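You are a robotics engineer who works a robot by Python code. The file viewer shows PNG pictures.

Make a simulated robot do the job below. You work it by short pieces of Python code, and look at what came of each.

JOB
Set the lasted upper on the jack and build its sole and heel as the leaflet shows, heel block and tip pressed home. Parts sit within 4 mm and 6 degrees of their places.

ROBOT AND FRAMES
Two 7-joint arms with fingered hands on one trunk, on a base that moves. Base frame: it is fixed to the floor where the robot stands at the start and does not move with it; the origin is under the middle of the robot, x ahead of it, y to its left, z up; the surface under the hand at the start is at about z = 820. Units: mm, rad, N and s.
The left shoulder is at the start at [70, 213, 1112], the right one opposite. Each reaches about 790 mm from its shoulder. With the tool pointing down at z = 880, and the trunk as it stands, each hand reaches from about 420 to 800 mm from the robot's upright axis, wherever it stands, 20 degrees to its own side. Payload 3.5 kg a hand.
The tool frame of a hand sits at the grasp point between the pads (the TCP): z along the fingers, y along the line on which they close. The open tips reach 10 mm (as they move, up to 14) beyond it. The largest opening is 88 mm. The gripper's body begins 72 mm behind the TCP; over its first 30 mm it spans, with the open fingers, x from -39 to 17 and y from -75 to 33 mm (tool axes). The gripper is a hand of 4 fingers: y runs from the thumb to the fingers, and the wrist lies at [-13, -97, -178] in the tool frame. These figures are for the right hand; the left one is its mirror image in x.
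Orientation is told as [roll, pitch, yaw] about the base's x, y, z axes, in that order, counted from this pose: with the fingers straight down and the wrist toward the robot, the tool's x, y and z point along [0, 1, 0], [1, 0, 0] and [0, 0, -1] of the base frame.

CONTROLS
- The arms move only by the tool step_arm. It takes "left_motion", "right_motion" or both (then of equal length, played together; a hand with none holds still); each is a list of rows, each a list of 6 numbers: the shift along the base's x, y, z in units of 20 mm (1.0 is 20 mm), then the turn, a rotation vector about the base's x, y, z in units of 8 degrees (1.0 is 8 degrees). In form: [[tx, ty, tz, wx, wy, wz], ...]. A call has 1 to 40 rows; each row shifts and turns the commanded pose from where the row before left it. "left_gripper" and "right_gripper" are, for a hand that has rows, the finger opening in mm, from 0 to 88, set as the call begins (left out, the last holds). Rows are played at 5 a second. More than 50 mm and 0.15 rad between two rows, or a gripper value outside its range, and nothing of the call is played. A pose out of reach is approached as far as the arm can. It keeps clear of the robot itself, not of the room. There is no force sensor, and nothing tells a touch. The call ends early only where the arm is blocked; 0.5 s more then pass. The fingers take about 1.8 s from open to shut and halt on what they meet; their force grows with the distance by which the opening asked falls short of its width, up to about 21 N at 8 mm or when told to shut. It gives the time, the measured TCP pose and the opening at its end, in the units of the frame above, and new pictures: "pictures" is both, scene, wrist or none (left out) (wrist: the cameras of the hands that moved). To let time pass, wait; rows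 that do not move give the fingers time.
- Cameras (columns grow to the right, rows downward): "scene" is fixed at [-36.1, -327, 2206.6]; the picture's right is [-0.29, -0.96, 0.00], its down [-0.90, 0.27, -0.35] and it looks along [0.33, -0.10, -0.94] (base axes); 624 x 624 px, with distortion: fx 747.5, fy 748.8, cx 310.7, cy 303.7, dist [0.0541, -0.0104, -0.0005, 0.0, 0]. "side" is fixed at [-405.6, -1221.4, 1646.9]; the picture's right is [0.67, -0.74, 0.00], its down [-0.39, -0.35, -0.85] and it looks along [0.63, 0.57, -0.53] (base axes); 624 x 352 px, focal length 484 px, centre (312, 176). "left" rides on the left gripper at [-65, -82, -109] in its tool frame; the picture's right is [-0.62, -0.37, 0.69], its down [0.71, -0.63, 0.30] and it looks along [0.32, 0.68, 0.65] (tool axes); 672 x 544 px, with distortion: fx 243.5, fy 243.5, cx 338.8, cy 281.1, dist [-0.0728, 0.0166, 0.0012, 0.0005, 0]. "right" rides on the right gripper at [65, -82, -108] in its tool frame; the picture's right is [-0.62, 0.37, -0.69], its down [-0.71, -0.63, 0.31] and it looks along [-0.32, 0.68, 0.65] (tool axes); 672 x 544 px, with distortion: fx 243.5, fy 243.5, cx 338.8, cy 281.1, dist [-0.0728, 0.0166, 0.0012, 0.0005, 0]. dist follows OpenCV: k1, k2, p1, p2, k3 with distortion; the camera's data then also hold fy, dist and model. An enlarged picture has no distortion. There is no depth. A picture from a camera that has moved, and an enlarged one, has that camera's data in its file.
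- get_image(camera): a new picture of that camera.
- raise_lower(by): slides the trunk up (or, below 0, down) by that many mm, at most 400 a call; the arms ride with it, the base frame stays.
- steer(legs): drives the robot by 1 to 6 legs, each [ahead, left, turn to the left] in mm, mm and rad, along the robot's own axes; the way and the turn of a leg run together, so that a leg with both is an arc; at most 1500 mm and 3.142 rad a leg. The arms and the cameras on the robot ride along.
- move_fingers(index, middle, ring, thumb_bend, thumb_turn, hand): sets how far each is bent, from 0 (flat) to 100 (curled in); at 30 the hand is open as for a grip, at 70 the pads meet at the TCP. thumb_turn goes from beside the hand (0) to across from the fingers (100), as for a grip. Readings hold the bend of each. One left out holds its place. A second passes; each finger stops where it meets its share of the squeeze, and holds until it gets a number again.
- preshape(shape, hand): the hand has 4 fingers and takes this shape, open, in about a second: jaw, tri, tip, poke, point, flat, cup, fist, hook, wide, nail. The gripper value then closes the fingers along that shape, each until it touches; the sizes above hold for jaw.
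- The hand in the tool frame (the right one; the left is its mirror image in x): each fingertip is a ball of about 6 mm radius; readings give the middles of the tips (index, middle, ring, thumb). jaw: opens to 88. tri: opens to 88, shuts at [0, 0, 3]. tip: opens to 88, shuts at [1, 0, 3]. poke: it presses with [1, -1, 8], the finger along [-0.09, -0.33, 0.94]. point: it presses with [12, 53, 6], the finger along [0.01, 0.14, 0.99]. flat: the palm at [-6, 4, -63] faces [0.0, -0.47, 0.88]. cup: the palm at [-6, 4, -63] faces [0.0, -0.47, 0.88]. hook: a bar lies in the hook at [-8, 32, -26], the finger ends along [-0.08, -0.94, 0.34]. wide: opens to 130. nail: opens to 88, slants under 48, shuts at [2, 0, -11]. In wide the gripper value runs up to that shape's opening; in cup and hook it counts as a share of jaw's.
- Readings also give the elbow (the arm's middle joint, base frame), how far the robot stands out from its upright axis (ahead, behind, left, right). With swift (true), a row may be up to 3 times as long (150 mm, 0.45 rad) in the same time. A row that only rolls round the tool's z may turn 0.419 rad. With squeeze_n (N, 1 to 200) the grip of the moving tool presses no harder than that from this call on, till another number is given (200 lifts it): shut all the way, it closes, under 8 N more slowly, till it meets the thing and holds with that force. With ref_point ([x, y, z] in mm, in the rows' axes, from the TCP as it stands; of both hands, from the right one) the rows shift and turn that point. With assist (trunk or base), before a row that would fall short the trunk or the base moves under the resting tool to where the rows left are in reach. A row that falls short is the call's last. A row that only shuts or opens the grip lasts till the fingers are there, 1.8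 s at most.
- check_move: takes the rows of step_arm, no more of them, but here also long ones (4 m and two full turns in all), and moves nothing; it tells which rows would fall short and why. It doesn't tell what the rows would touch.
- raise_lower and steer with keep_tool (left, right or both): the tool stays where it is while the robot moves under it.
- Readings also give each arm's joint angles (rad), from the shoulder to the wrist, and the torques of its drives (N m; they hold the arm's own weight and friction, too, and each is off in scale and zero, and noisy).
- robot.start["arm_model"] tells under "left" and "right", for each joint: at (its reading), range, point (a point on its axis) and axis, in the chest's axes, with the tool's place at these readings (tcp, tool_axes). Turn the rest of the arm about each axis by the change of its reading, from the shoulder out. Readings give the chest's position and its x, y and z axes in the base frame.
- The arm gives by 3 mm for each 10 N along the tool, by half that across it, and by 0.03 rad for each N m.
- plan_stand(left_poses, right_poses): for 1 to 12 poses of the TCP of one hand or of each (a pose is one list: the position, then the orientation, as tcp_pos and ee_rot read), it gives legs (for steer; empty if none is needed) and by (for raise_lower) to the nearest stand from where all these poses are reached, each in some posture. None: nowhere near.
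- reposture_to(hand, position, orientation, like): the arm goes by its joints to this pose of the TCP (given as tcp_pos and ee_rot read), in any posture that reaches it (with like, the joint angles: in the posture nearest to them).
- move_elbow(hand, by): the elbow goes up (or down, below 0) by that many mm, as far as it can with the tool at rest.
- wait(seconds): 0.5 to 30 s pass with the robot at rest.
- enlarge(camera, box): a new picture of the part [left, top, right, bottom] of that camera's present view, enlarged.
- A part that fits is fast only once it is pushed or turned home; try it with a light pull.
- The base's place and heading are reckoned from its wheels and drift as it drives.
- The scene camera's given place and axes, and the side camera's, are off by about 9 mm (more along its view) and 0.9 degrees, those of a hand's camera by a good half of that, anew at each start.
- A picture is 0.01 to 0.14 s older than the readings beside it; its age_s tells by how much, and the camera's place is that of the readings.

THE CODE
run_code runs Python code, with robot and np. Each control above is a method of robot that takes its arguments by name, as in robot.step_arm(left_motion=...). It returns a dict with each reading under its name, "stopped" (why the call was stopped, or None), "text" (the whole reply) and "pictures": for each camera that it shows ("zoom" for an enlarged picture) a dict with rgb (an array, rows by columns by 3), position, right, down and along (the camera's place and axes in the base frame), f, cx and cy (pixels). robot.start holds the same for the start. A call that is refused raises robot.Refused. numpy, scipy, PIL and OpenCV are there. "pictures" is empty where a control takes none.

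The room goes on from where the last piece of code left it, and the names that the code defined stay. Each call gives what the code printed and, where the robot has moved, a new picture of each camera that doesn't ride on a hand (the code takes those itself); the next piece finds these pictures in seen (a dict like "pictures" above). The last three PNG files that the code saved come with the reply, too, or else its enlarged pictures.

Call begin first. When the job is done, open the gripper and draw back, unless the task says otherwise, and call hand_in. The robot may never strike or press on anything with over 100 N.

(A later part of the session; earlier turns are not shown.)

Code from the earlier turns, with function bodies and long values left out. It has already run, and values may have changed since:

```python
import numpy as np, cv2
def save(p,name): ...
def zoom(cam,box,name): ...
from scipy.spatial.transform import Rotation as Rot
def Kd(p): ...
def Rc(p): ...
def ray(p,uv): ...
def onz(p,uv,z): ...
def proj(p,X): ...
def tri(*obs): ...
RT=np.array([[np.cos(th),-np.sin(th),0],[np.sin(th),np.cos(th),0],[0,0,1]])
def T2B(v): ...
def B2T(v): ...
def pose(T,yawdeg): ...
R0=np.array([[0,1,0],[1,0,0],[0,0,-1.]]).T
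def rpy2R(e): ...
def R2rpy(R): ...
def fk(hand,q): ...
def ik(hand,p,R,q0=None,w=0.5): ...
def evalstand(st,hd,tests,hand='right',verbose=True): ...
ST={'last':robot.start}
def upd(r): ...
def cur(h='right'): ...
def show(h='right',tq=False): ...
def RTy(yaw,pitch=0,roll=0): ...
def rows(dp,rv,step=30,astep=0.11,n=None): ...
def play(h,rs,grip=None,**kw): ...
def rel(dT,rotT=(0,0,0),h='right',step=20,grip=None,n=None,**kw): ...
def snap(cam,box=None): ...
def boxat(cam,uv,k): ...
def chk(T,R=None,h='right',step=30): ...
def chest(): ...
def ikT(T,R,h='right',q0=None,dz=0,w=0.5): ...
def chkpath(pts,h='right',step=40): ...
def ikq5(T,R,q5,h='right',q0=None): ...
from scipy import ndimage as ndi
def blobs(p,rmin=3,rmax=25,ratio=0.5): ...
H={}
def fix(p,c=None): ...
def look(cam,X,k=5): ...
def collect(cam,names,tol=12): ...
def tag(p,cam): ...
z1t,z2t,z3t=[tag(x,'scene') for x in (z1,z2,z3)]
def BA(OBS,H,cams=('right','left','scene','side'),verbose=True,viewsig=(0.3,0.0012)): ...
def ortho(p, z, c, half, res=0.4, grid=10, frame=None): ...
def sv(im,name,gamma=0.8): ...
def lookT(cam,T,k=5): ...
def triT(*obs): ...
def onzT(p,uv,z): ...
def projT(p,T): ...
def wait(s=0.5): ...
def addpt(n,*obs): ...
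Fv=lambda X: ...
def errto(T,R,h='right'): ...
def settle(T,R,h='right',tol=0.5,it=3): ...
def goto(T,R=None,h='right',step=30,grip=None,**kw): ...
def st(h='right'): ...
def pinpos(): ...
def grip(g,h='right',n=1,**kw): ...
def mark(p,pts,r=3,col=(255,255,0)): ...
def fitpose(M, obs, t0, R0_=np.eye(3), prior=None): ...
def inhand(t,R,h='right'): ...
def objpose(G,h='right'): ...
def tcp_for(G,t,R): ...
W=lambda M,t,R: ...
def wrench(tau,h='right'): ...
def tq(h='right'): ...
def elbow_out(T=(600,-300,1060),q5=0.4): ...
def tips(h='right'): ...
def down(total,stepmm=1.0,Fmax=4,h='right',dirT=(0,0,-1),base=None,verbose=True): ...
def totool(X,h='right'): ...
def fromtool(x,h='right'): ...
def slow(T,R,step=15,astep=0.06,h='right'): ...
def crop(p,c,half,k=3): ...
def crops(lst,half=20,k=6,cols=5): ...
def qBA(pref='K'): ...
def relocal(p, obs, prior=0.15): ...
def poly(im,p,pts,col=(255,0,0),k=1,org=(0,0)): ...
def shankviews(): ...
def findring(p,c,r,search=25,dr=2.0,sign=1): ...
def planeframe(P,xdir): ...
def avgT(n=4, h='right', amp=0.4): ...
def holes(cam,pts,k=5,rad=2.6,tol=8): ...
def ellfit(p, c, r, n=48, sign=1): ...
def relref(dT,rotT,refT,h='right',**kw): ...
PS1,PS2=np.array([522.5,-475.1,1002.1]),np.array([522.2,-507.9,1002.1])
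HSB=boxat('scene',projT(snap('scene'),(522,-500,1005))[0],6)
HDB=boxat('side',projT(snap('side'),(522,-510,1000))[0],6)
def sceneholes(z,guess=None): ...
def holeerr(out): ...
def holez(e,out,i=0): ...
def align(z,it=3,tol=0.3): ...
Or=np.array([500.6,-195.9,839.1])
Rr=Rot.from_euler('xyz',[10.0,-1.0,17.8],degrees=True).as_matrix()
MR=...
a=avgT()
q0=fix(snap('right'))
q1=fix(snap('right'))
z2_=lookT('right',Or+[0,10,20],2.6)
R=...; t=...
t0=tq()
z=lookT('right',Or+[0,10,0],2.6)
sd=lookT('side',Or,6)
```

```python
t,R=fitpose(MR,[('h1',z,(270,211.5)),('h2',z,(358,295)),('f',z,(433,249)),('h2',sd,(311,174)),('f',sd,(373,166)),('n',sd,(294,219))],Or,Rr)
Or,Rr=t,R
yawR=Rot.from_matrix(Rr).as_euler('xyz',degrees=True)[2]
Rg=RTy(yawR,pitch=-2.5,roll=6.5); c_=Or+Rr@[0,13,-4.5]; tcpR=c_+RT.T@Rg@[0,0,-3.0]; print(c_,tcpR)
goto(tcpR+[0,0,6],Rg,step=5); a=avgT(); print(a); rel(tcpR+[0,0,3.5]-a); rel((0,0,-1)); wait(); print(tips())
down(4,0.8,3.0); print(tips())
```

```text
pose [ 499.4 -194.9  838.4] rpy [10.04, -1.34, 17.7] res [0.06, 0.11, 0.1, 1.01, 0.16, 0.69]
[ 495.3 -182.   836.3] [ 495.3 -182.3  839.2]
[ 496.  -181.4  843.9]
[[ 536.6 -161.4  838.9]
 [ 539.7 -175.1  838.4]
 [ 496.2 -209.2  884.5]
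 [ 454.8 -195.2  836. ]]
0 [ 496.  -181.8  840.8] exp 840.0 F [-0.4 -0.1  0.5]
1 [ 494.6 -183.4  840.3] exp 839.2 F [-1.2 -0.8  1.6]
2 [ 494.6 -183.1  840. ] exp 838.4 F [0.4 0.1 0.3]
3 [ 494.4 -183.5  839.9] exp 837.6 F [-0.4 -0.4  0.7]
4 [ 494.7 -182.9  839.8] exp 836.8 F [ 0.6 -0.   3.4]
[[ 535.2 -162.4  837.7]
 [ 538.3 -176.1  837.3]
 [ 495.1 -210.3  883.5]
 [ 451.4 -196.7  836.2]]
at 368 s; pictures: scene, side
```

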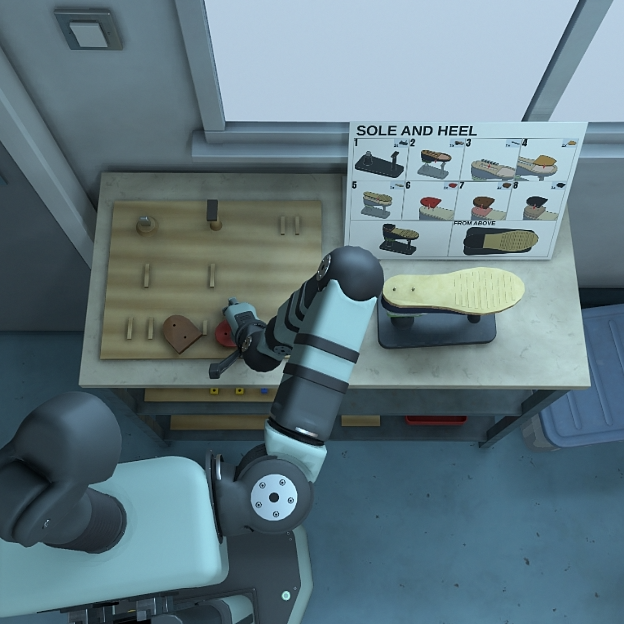

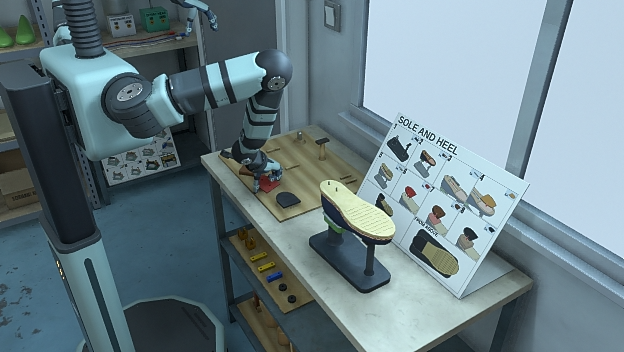

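```python
rel((0.3,0.5,3.4),step=2); wait(); show(); print(tips())
grip(0,squeeze_n=6); show(); print((tips()-Or)@Rr)
q0=fix(snap('right'))
rel((0,0,12),step=3); wait(1); show(); print(ST['last']['right_fingertips'])
q1=fix(snap('right')); sv(np.dstack([q0['rgb'][...,1],q1['rgb'][...,1],q1['rgb'][...,1]]),'a.png')
z=lookT('right',Or+[0,10,12],2.6); sv(mark(z,np.r_[W(MR,Or+[0,0,12],Rr),tips()]),'b.png')
sd=lookT('side',Or+[0,0,12],6); sv(crop(mark(sd,W(MR,Or+[0,0,12],Rr),1),(300,170),110,3),'c.png')
```

```text
right T [ 495.4 -182.4  840.2] rpyT [ 6.6 -2.6 17.6] gap 78.8 q [1.96, 0.52, 0.23, 2.24, -0.13, 0.81, -0.72] t 369.5 
[[ 536.  -162.   838.4]
 [ 539.1 -175.7  837.9]
 [ 495.5 -209.8  883.9]
 [ 454.3 -195.   835.5]]
gap 55.1 tips [[7.8, 31.2, 3.1], [-7.9, 29.6, 3.1], [-20.5, -5.4, -51.2], [1.4, -37.6, 3.2]] bend [47.0, 49.0, 98.0, 42.0, 99.0]
right T [ 496.8 -181.9  841.1] rpyT [ 6.7 -2.7 17.6] gap 55.1 q [1.96, 0.52, 0.23, 2.24, -0.13, 0.81, -0.72] t 371.7 
[[ 32.8  21.1  -2.5]
 [ 31.2   5.5  -1.6]
 [ -5.   -4.   52.5]
 [-36.   14.6  -3.9]]
right T [ 496.2 -182.5  852.4] rpyT [ 6.6 -2.6 17.6] gap 52.7 q [2.01, 0.52, 0.23, 2.26, -0.1, 0.79, -0.69] t 374.0 
[[7.1, 29.1, 4.8], [-8.1, 27.7, 3.0], [-21.1, -3.9, -55.7], [-0.1, -37.9, 1.9]]
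at 374 s; pictures: scene, side, a.png, b.png, c.png
```

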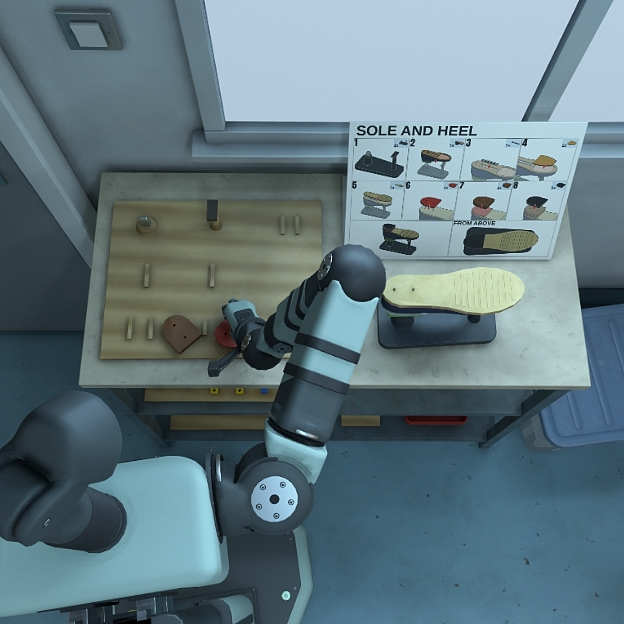

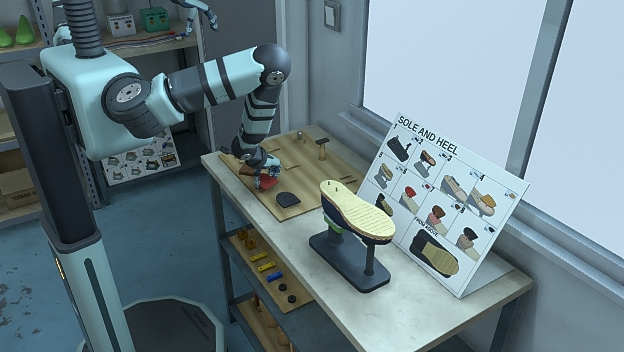

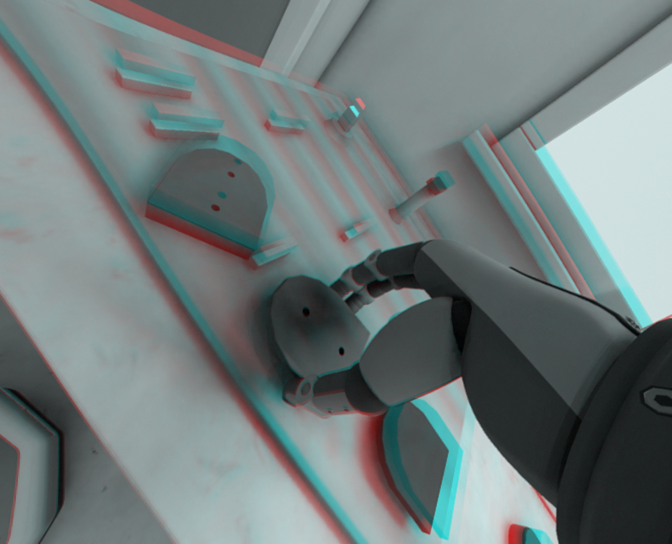

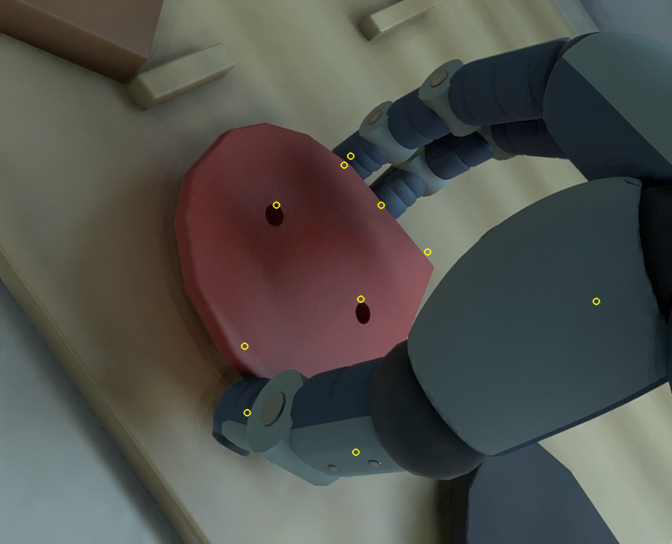

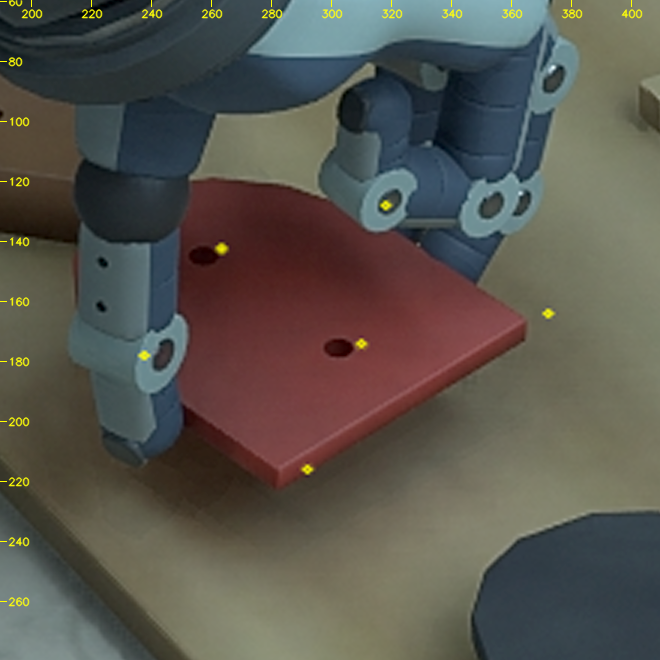

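```python
t,R=fitpose(MR,[('h1',z,(274.5,215)),('h2',z,(363,313)),('f',z,(433.5,266)),('h1',sd,(257.3,144.5)),('h2',sd,(302.3,175.3)),('f',sd,(364.5,166.5)),('n',sd,(282,215.5))],Or+[0,0,12],Rr)
print((tips()-t)@R)
G=inhand(t,R)
RJ=Rot.from_euler('z',-0.5,degrees=True).as_matrix()
Tt,Rt_=tcp_for(G,PS2+[0,0,25],RJ); print(Tt,Rot.from_matrix(RT.T@Rt_@R0.T).as_euler('xyz',degrees=True))
slow((520,-200,930),Rt_); slow((550,-290,1045),Rt_,step=18); slow((530,-420,1045),Rt_,step=18); slow(Tt,Rt_); wait(); show(); print(ST['last']['right_fingertips'])
t,R=objpose(G); print(t)
z=lookT('right',t+[0,15,0],3); sd=fix(snap('side',HDB)); sc=fix(snap('scene',HSB))
sv(mark(z,W(MR,t,R)),'a.png'); sv(crop(mark(sd,W(MR,t,R),1),(310,150),130,3),'b.png'); sv(mark(sc,W(MR,t,R),2),'c.png')
```

```text
pose [ 494.7 -196.8  853.3] rpy [8.51, -1.03, 15.94] res [0.07, 0.25, 0.07, 1.07, 0.87, 1.49, 0.74]
[[ 34.3  20.9  -7.3]
 [ 33.3   5.8  -5. ]
 [  0.8  -6.4  53.3]
 [-32.5  11.6  -5.7]]
[ 527.6 -494.9 1024.2] [-1.9 -1.3  1.4]
right T [ 528.1 -495.3 1024.6] rpyT [-1.8 -1.5  1.5] gap 56.7 q [2.72, 0.4, -0.91, 2.06, -0.56, 0.01, -0.69] t 382.4 
[[7.1, 29.1, 4.8], [-8.1, 27.7, 3.0], [-21.1, -3.9, -55.7], [0.4, -38.7, 3.2]]
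[ 522.7 -508.3 1027.5]
at 382 s; pictures: scene, side, a.png, b.png, c.png
```

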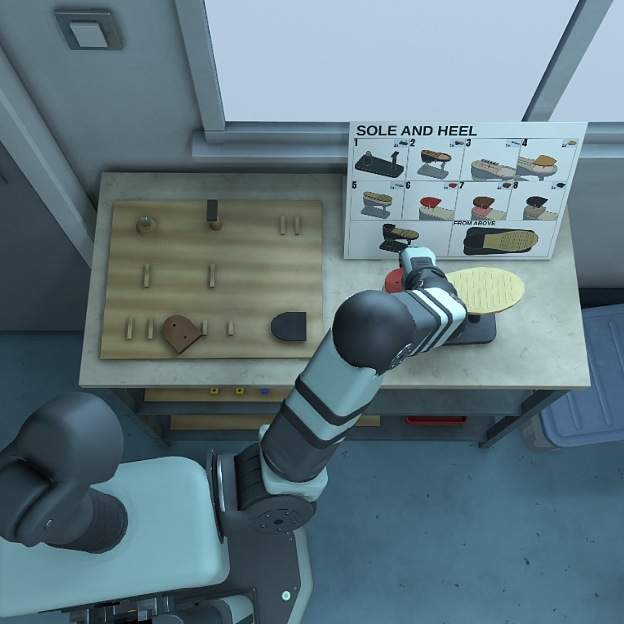

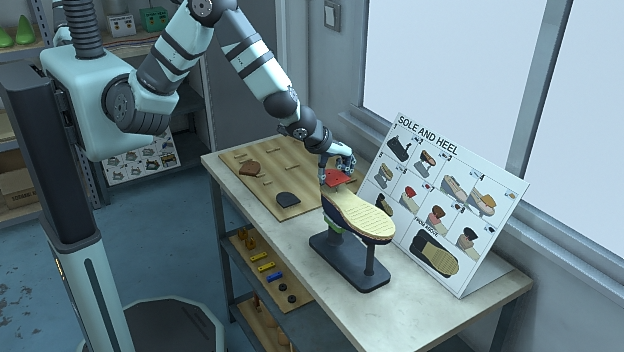

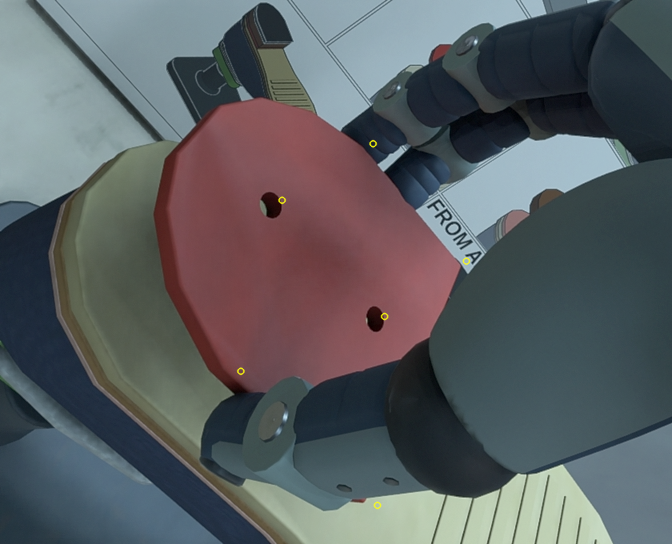

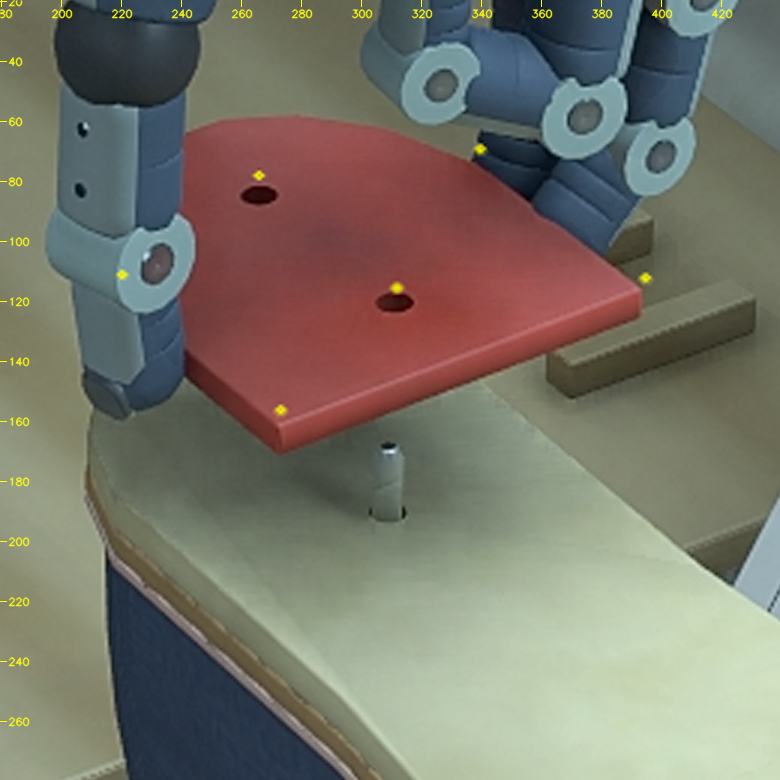

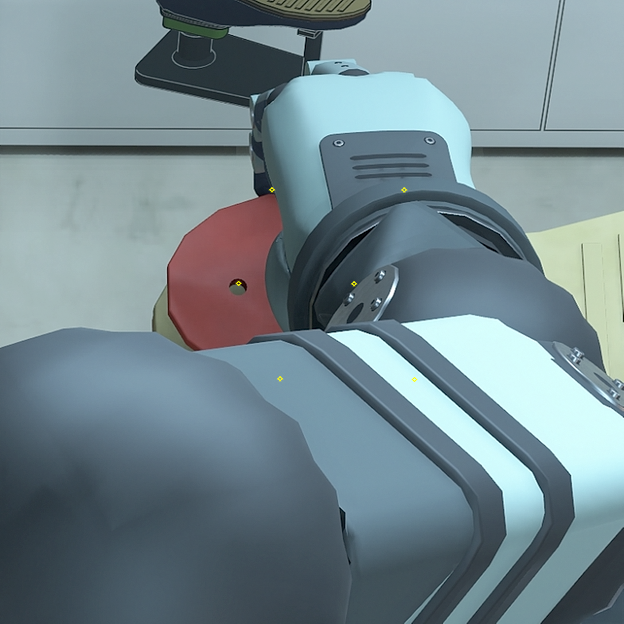

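```python
def sidehole(d,X):
    u=projT(d,X)[0]; g=d['rgb'].astype(np.float32).max(2); g=cv2.GaussianBlur(g,(0,0),0.6)
    yy,xx=np.mgrid[-7:8,-10:11]; ker=np.where((xx/5.8)**2+(yy/3.2)**2<=1,-1.,0); ring=((xx/9.5)**2+(yy/6.5)**2<=1)&(ker==0)
    ker=ker/abs(ker.sum())+ring/ring.sum(); sc=cv2.filter2D(g,-1,ker.astype(np.float32))
    x0,y0=int(u[0])-12,int(u[1])-12; w=sc[y0:y0+25,x0:x0+25]; j,i=np.unravel_index(w.argmax(),w.shape)
    ww=np.maximum(sc[y0+j-3:y0+j+4,x0+i-3:x0+i+4]-w.max()*0.75,0); cy,cx=ndi.center_of_mass(ww)
    return np.array([x0+i-3+cx,y0+j-3+cy]),w.max()
def measure(t,R,M=None,extra=(),usescene=True,minside=25):
    M=MR if M is None else M
    Hs=[t+R@M['h1'],t+R@M['h2']]; obs=[]
    sd=fix(snap('side',HDB)); sc=fix(snap('scene',HSB)); z,uv=holes('right',Hs,3)
    su=[sidehole(sd,X) for X in Hs]; c,s=findring(sc,projT(sc,Hs[0])[0],8.6,search=15); c2,ab=ellfit(sc,c,8.6)
    if np.linalg.norm(c2-c)<1.5: c=c2
    print('side',[(u.round(1).tolist(),round(float(q))) for u,q in su],'scene',c,round(s),'hand',uv)
    X,r=triT((sc,c),(sd,su[0][0])); print('h1 fixed cams',X,r)
    zr=relocal(z,[(X,uv[0])]) if (usescene and r[0]<0.8) else z
    obs=[('h1',zr,uv[0]),('h2',zr,uv[1])]+[(n,sd,u) for n,(u,q) in zip(('h1','h2'),su) if q>minside]
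    if usescene and r[0]<0.8: obs.append(('h1',sc,c))
    for n,cam,u in extra: obs.append((n,{'side':sd,'right':zr,'scene':sc}[cam],u))
    t,R=fitpose(M,obs,t,R,prior=[0,0,0,0.01,0.05,0])
    print('err1',(PS1-(t+R@M['h1']))[:2].round(2).tolist(),'err2',(PS2-t)[:2].round(2).tolist())
    return t,R,(z,sd,sc)
t,R,pics=measure(t,R,extra=[('n','side',(273,160)),('f','side',(393,116)),('f','right',(462,265))])
def toward(t,R,zt,RJ=RJ,gain=1.0):
    rv=np.degrees(Rot.from_matrix(RJ@R.T).as_rotvec())*gain; mid=t+R@[0,16.5,0]; tg=(PS1+PS2)/2; tg[2]=zt
    relref((tg[0]-mid[0],tg[1]-mid[1],0),rv,mid,step=3); 
    if abs(zt-mid[2])>0.2: rel((0,0,zt-mid[2]),step=3)
    wait(); Rn=Rot.from_rotvec(np.radians(rv)).as_matrix()@R
    return tg-Rn@[0,16.5,0],Rn
t,R=toward(t,R,1010.5)
t,R,pics=measure(t,R)
sv(crop(mark(pics[1],W(MR,t,R),1),(310,150),130,3),'b.png'); sv(mark(pics[2],W(MR,t,R),2),'c.png')
```

```text
side [([265.9, 84.6], 67), ([311.3, 120.4], 63)] scene [237.6 286.5] 40 hand [array([274.5, 210.4]), array([377.8, 324.9])]
h1 fixed cams [ 522.9 -475.4 1024.4] [0.1, 0.1]
relocal right [0.1 0.1 0. ]
pose [ 522.6 -508.1 1025.3] rpy [-0.45, -0.89, 0.5] res [0.11, 0.31, 0.76, 0.17, 0.46, 0.73, 0.54, 0.24]
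err1 [0.15, 0.04] err2 [-0.44, 0.23]
side [([264.0, 113.0], 66), ([307.6, 149.8], 64)] scene [231.8 305.6] 60 hand [array([285. , 207.6]), array([389.7, 321.9])]
h1 fixed cams [ 522.4 -475.2 1010.8] [0.1, 0.1]
relocal right [ 0.  -0.5  0.2]
pose [ 521.1 -508.2 1011.6] rpy [-1.48, -0.03, -2.2] res [0.0, 0.0, 0.09, 0.04, 0.1]
err1 [0.1, 0.13] err2 [1.07, 0.29]
at 385 s; pictures: scene, side, b.png, c.png
```

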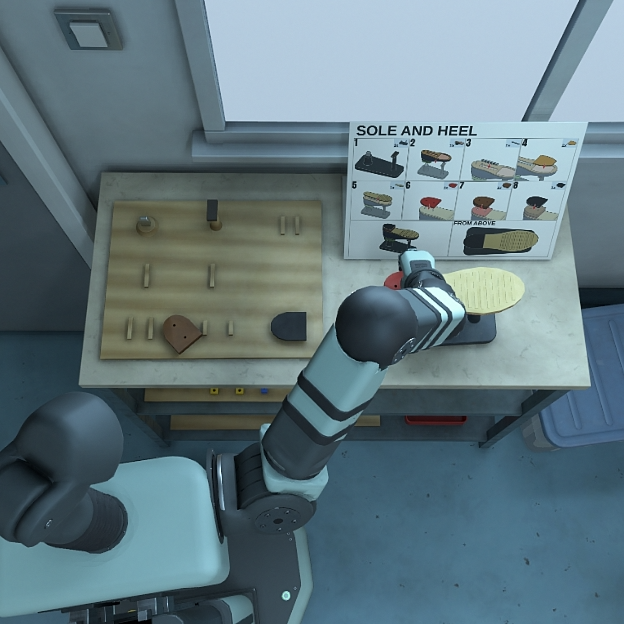

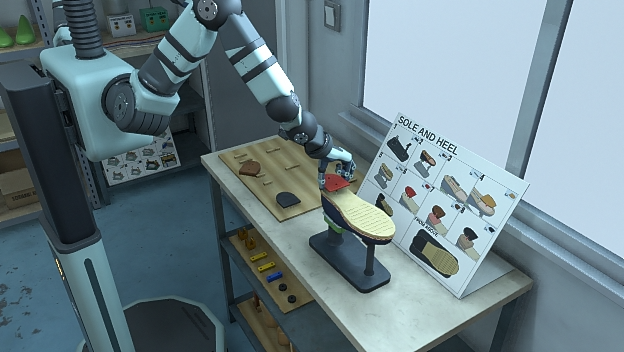

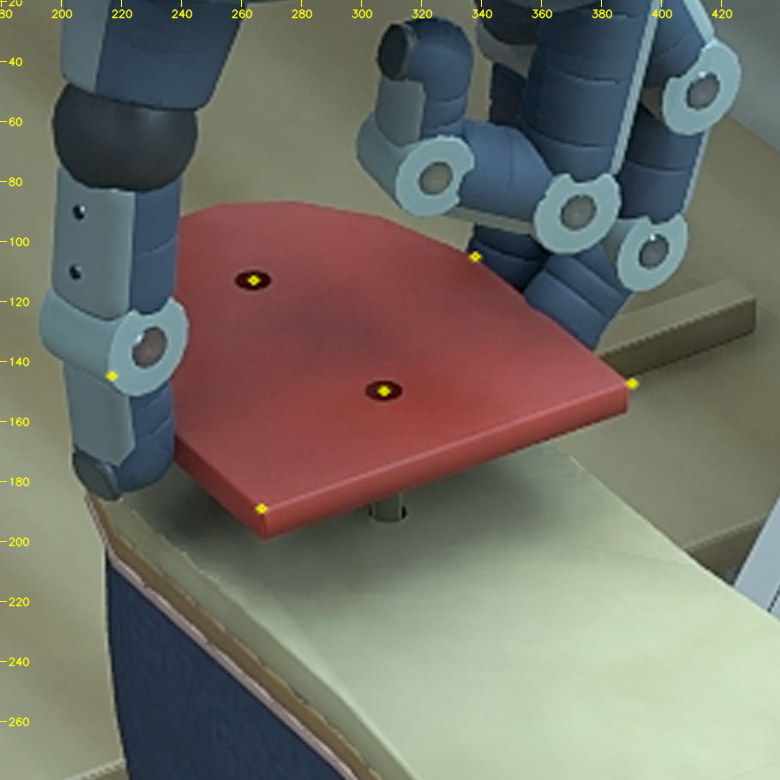

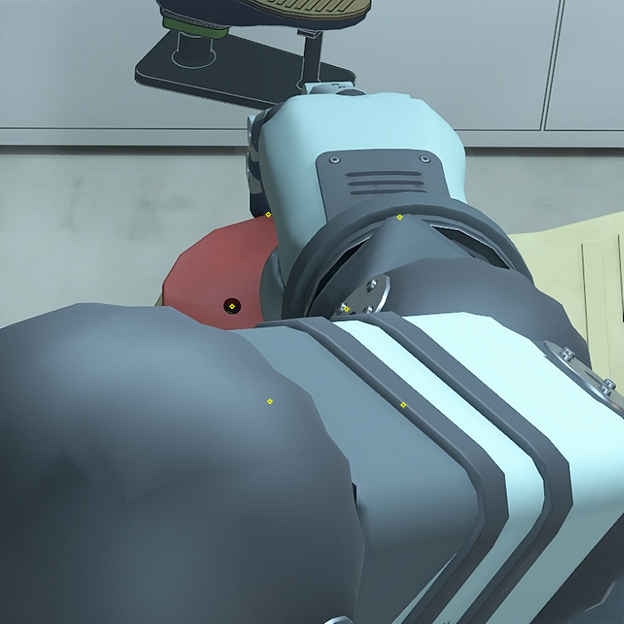

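```python
t,R=toward(t,R,1009.3,gain=0.85)
t,R,pics=measure(t,R)
e1=(PS1-(t+R@MR['h1']))[:2]; e2=(PS2-t)[:2]
if max(np.linalg.norm(e1),np.linalg.norm(e2))>0.55:
    t,R=toward(t,R,1008.8,gain=0.8); t,R,pics=measure(t,R)
    e1=(PS1-(t+R@MR['h1']))[:2]; e2=(PS2-t)[:2]
if max(np.linalg.norm(e1),np.linalg.norm(e2))<0.7:
    rel((0,0,-0.7)); t0=tq(); down(7,1.0,4.0,base=t0)
sd=fix(snap('side',HDB)); z=lookT('right',PS2+[0,15,0],3); sv(crop(sd,(310,150),130,3),'b.png'); sv(z,'a.png')
```

```text
side [([262.4, 114.7], 68), ([307.5, 152.0], 66)] scene [227.2 307.5] 60 hand [array([275.3, 201.7]), array([380.3, 316. ])]
h1 fixed cams [ 522.4 -474.1 1009.3] [0.1, 0.1]
relocal right [ 0.3 -0.8  0.6]
pose [ 521.9 -507.1 1009.8] rpy [-0.96, -0.01, -0.95] res [0.01, 0.01, 0.09, 0.13, 0.06]
err1 [0.09, -1.0] err2 [0.33, -0.81]
side [([266.2, 115.9], 71), ([312.1, 154.2], 65)] scene [230.2 303.9] 60 hand [array([287.4, 201.6]), array([392.4, 315.9])]
h1 fixed cams [ 523.7 -475.  1008.8] [0.1, 0.1]
relocal right [0.1 0.1 0. ]
pose [ 523.6 -508.  1008.5] rpy [0.55, 0.0, -0.09] res [0.01, 0.01, 0.09, 0.1, 0.11]
err1 [-1.16, -0.07] err2 [-1.41, 0.13]
at 389 s; pictures: scene, side, b.png, a.png
```

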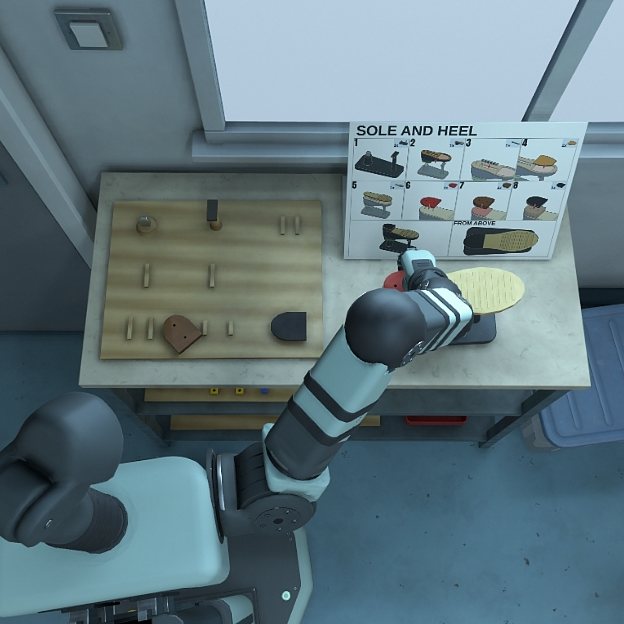

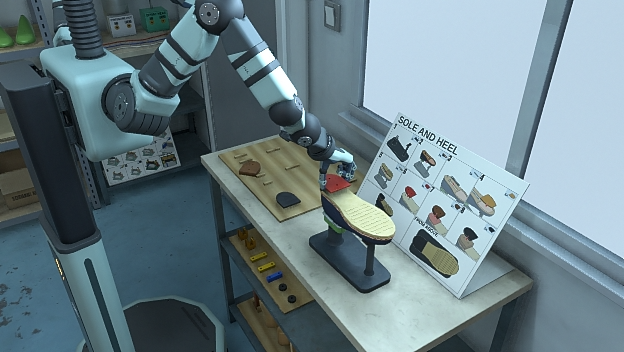

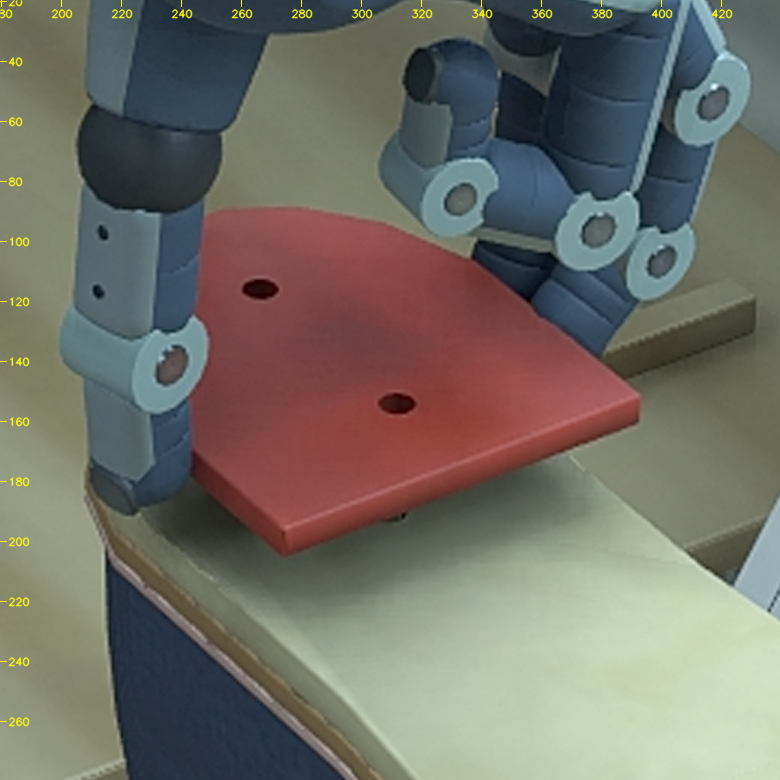

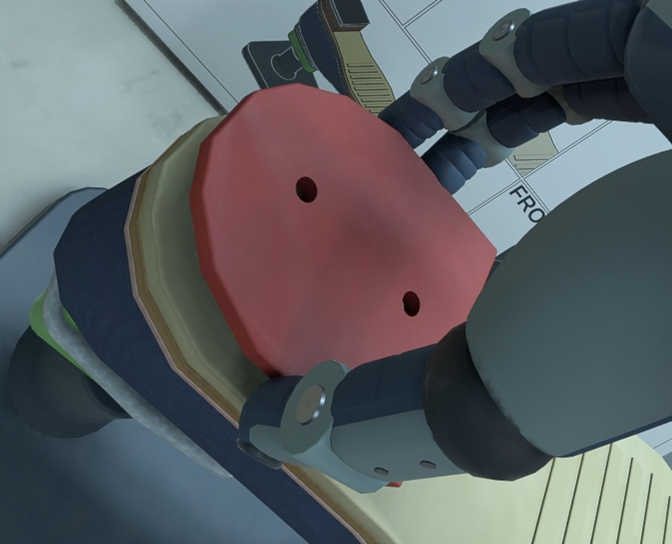

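```python
def errs(t,R): return (PS1-(t+R@MR['h1']))[:2],(PS2-t)[:2]
for k in range(4):
    e1,e2=errs(t,R); d=(e1+e2)/2
    if np.linalg.norm(d)<0.35: break
    rel((d[0],d[1],0)); wait(); t=t+[d[0],d[1],0]; t,R,pics=measure(t,R)
e1,e2=errs(t,R)
if max(np.linalg.norm(e1),np.linalg.norm(e2))<0.7:
    rel((0,0,-0.7)); t0=tq(); down(7,1.0,4.5,base=t0)
sd=fix(snap('side',HDB)); z=lookT('right',PS2+[0,15,0],3); sv(crop(sd,(310,150),130,3),'b.png'); sv(z,'a.png')
```

```text
side [([263.9, 116.5], 67), ([309.6, 154.6], 64)] scene [230.  307.3] 59 hand [array([287.4, 200.3]), array([392.1, 314.2])]
h1 fixed cams [ 522.6 -475.  1008.9] [0.1, 0.1]
relocal right [-0.7 -0.6 -0.3]
pose [ 522.5 -507.9 1008.7] rpy [0.43, 0.0, -0.13] res [0.01, 0.02, 0.11, 0.14, 0.11]
err1 [-0.09, -0.18] err2 [-0.31, 0.02]
0 [ 527.7 -495.1 1005.6] exp 1005.5 F [-0.1 -0.1  0.3]
1 [ 527.5 -494.7 1005.9] exp 1004.5 F [-0.5 -0.   1.3]
2 [ 527.5 -494.7 1005.8] exp 1003.5 F [ 0.8 -0.2 -0.5]
3 [ 527.5 -495.8 1002.6] exp 1002.5 F [-0.   0.2  0.8]
4 [ 526.3 -495.  1002.6] exp 1001.5 F [ 1.3 -0.2 -0.7]
5 [ 526.3 -495.1 1000.8] exp 1000.5 F [-0.5 -0.1  1.5]
6 [ 526.5 -495.6 1000.3] exp 999.5 F [ 1.1 -0.  -0.1]
at 394 s; pictures: scene, side, b.png, a.png
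```

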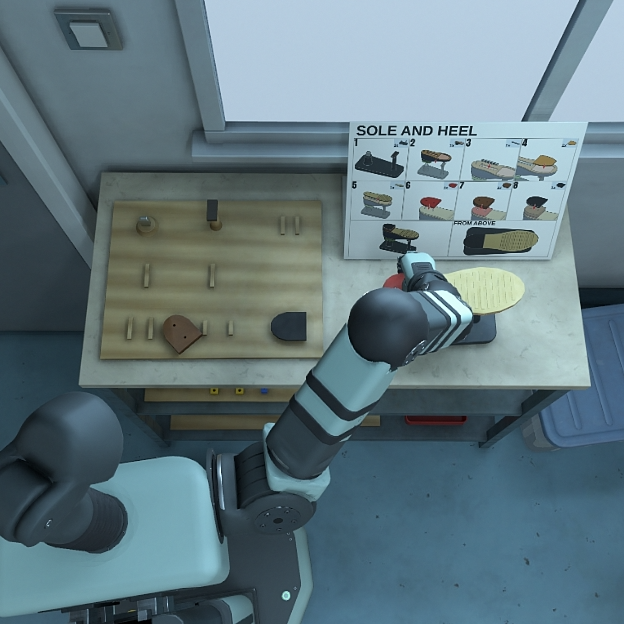

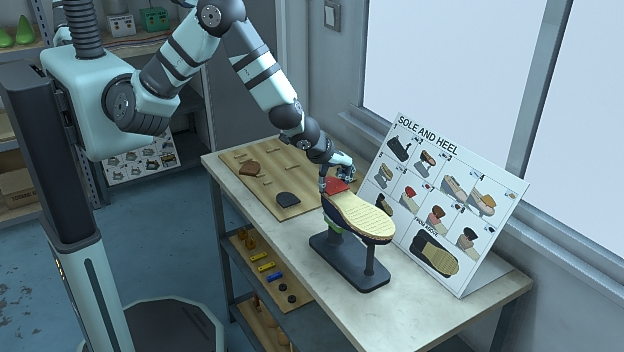

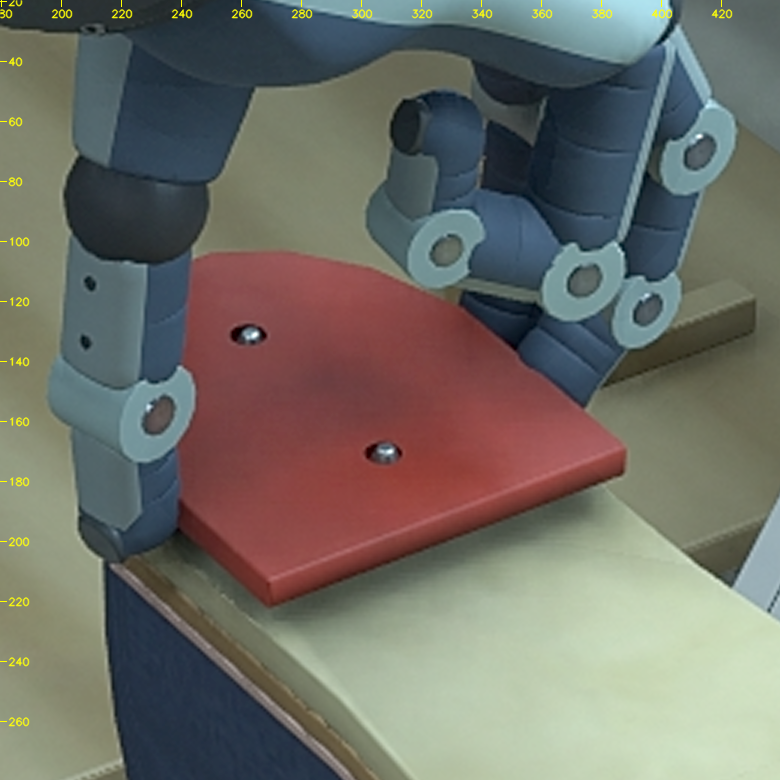

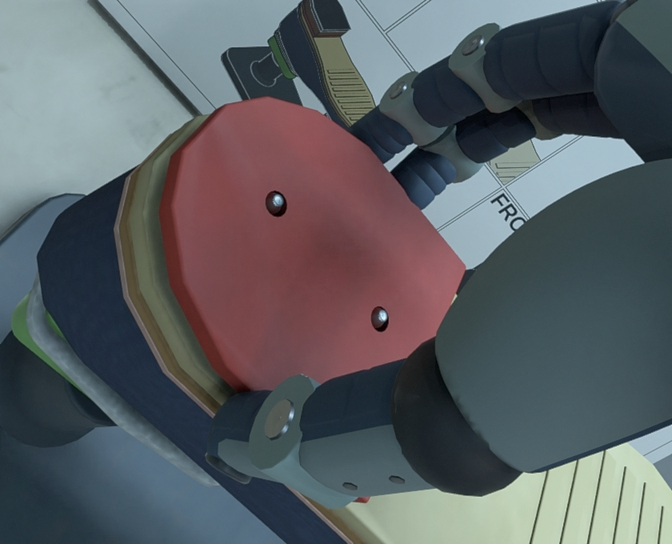

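```python
down(8,1.0,4.0,base=t0); show()
sd=fix(snap('side',HDB))
grip(80); rel((0,0,45),step=8); wait()
sd2=fix(snap('side',HDB)); sv(np.hstack([crop(sd,(310,170),130,2),crop(sd2,(310,170),130,2)]),'b.png')
z=lookT('right',(522,-492,996),3.5); sv(z,'a.png'); redtop=(z,sd2)
```

```text
0 [ 528.  -494.9  998.5] exp 999.3 F [ 0.3 -0.1  1. ]
1 [ 527.5 -493.8  997.9] exp 998.3 F [ 0.4 -0.4  0.9]
2 [ 527.4 -494.4  996.6] exp 997.3 F [0.4 0.1 0.9]
3 [ 527.1 -494.5  996.4] exp 996.3 F [ 2.8  0.4 -0.2]
4 [ 527.7 -494.3  996.5] exp 995.3 F [1.5 0.5 2.3]
5 [ 527.7 -494.3  995.4] exp 994.3 F [1.  0.4 4. ]
6 [ 526.9 -495.2  995.4] exp 993.3 F [3. 0. 2.]
7 [ 526.8 -495.2  995.4] exp 992.3 F [ 0.5 -0.3  6.6]
right T [ 526.8 -495.2  995.4] rpyT [ 0.6 -0.7  2.5] gap 56.6 q [2.66, 0.48, -0.88, 2.01, -0.58, 0.01, -0.72] t 397.6 
gap 81.5 tips [[7.0, 46.1, 2.9], [-7.1, 45.5, 2.8], [-20.6, -6.3, -46.4], [-0.8, -47.8, 2.1]] bend [34.0, 34.0, 95.0, 32.0, 97.0]
at 402 s; pictures: scene, side, b.png, a.png
```

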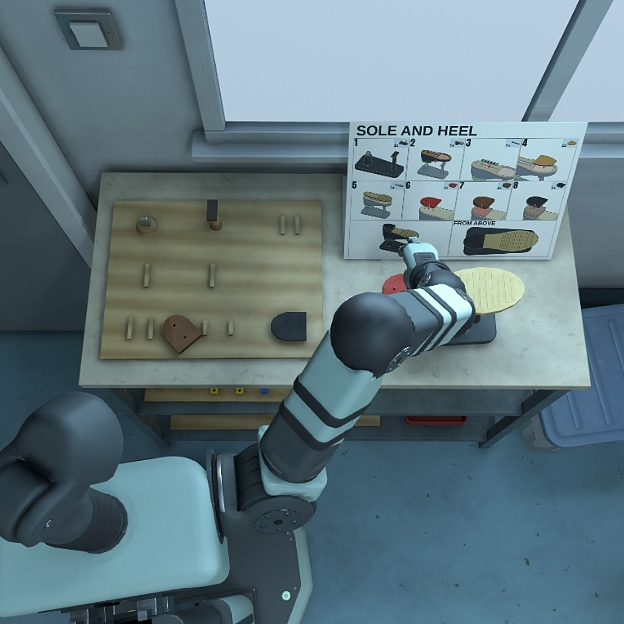

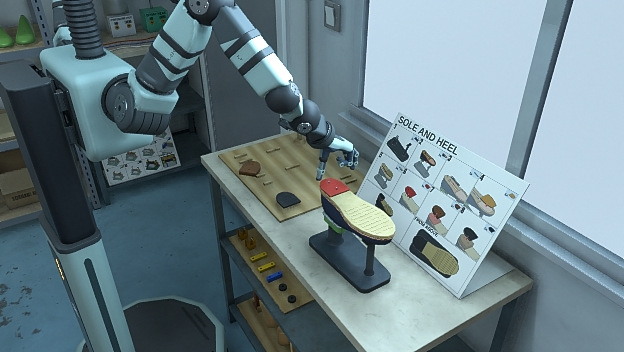

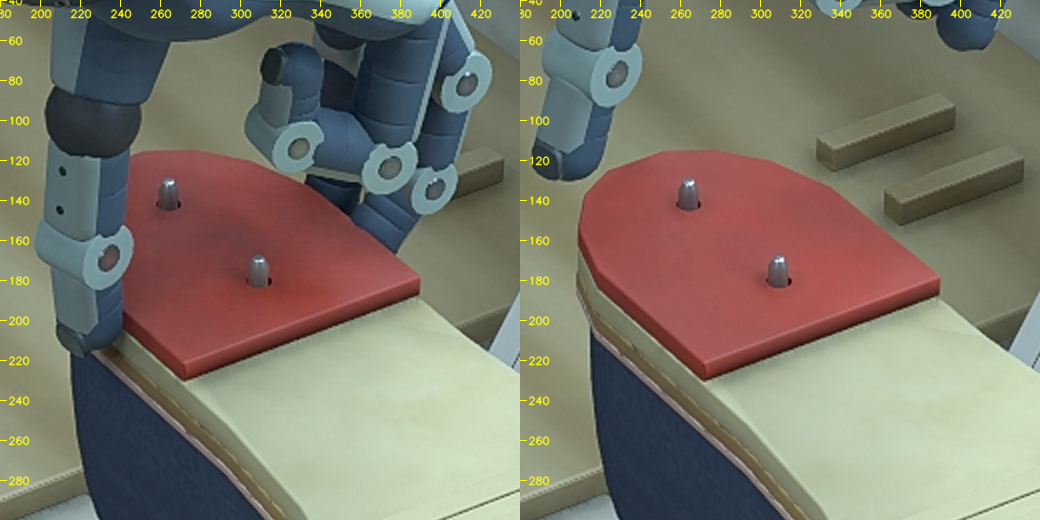

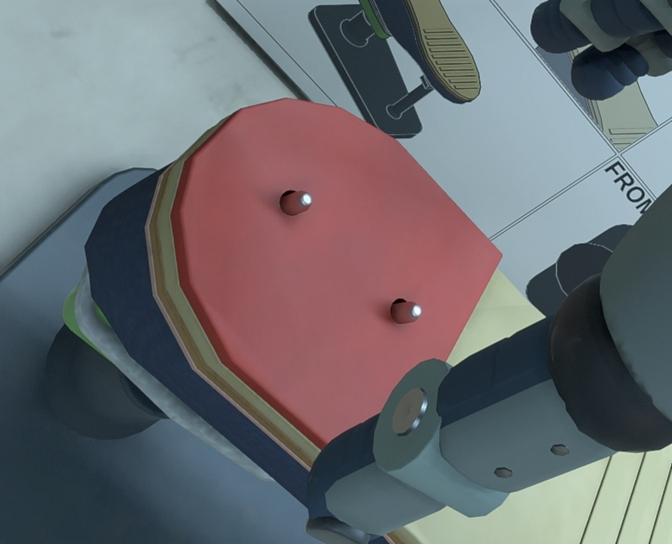

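```python
rel((0,0,20))
goto((540,-420,1060),RTy(0))
elbow_out()
B1_,B2_=B2T(H['b1']),B2T(H['b2']); v=B1_-B2_; yawB=-np.degrees(np.arctan2(v[0],v[1])); print(yawB)
Ob=B2_.copy(); Rb=Rot.from_euler('z',yawB,degrees=True).as_matrix()
tcpB=Ob+Rb@[0,11,-3.8]; print(tcpB)
grip(76,squeeze_n=200)
goto((540,-130,960),RTy(0))
chkpath([(tcpB+[0,0,40],RTy(yawB)),(tcpB,RTy(yawB))])
goto(tcpB+[0,0,40],RTy(yawB)); wait(); show()
z,uv=holes('right',[B1_,B2_],2.4); print([onzT(z,u,X[2])-X for u,X in zip(uv,[B1_,B2_]) if u is not None])
sv(mark(z,np.r_[W(MR,Ob,Rb),tips()]),'a.png')
im=ortho(fix(z1t),837.2,(495,-85),(55,60),0.2)
for p_ in tips()[[0,1,3]]: cv2.circle(im,(int((-25-p_[1])/0.2),int((550-p_[0])/0.2)),35,(255,0,0),1)
sv(im,'b.png')
```

```text
right T [ 599.8 -300.4 1059. ] rpyT [0.1 0.2 4.9] gap 81.5 q [2.78, 0.55, 0.09, 2.08, 0.39, 0.01, -0.39] t 408.4 
-47.773614890778056
[491.3 -78.8 840.4]
gap 78.1 tips [[6.5, 44.4, 4.1], [-6.1, 44.0, 2.5], [-20.6, -6.3, -46.4], [-0.5, -45.1, 2.9]] bend [35.0, 35.0, 95.0, 33.0, 98.0]
[6, 7] every row is in reach
right T [492.4 -79.3 880.5] rpyT [ -0.3  -0.4 -47.8] gap 77.9 q [1.97, -0.32, 0.78, 1.79, 1.25, -0.09, 1.36] t 415.5 
[array([1.1, 0.1, 0. ]), array([1.1, 0.2, 0. ])]
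at 415 s; pictures: scene, side, a.png, b.png
```

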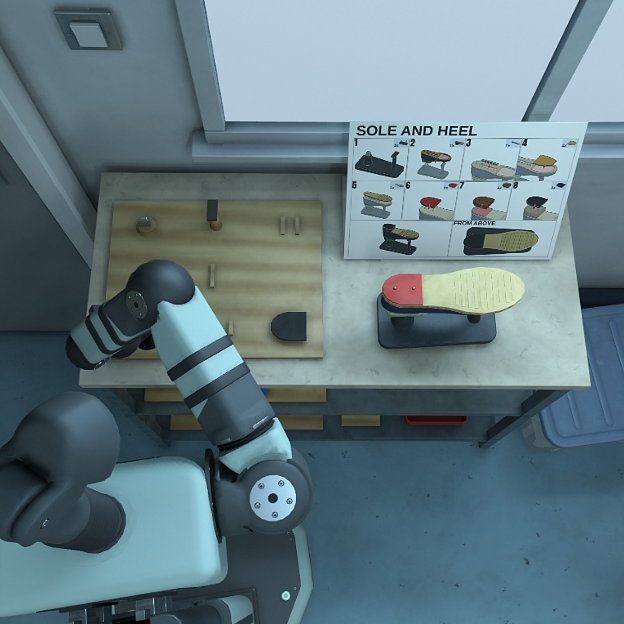

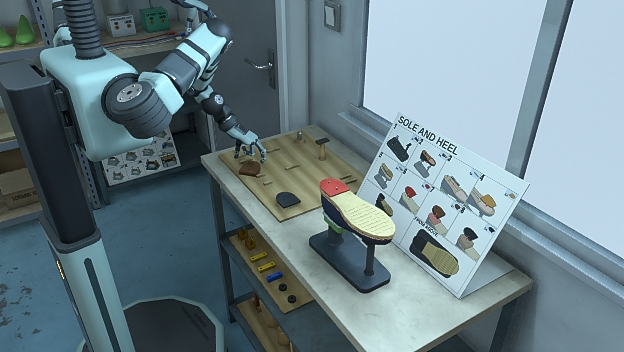

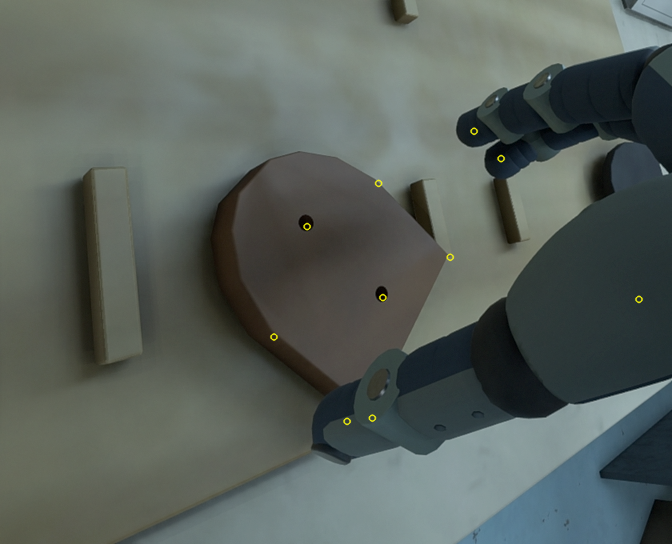

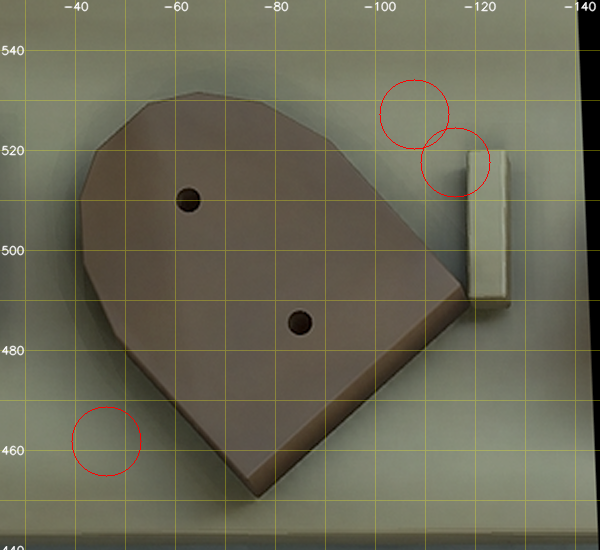

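```python
grip(68); tp=tips(); print((tp-[1.1,0.15,0]-Ob)@Rb)
m=((tp[1]-[1.1,0.15,0]-Ob)@Rb); d=Rb@np.array([38.2-m[0],6.7-m[1],0]); print(d)
rel(d+[0,0,-25],step=8); a=avgT(); print(a)
z=lookT('right',Ob+Rb@[15,10,0],2.6); sv(mark(z,np.r_[W(MR,Ob,Rb),tips()]),'a.png')
rel((0,0,846.3-a[2]),step=3); t0=tq(); down(5,1.0,5,base=t0); print((tips()-Ob)@Rb)
z=lookT('right',Ob+Rb@[15,10,0],2.6); sv(mark(z,np.r_[W(MR,Ob,Rb),tips()]),'b.png')
```

```text
gap 65.8 tips [[7.1, 40.7, 3.3], [-6.8, 39.6, 3.7], [-21.2, -5.2, -47.0], [-0.2, -41.0, 2.2]] bend [39.0, 39.0, 95.0, 41.0, 98.0]
[[ 41.4  17.7  33.3]
 [ 40.3   3.8  32.9]
 [ -4.8 -10.5  83.4]
 [-40.3  10.2  33.8]]
[0.7 3.5 0. ]
[492.4 -76.1 854.7]
0 [491.  -74.3 846.4] exp 844.8 F [-0.3  0.1 -0.1]
1 [492.9 -75.3 845.1] exp 843.8 F [-0.2  0.3  0.8]
2 [493.3 -75.7 843.6] exp 842.8 F [-0.2  0.1  0.2]
3 [492.4 -76.4 842.4] exp 841.8 F [-0.4 -0.1  0.2]
4 [491.6 -74.9 841.8] exp 840.8 F [-0.2 -0.2 -0.3]
[[ 38.   21.   -5.4]
 [ 36.9   7.1  -5.7]
 [ -8.3  -7.   44.7]
 [-43.7  13.6  -4.9]]
at 423 s; pictures: scene, side, a.png, b.png
```

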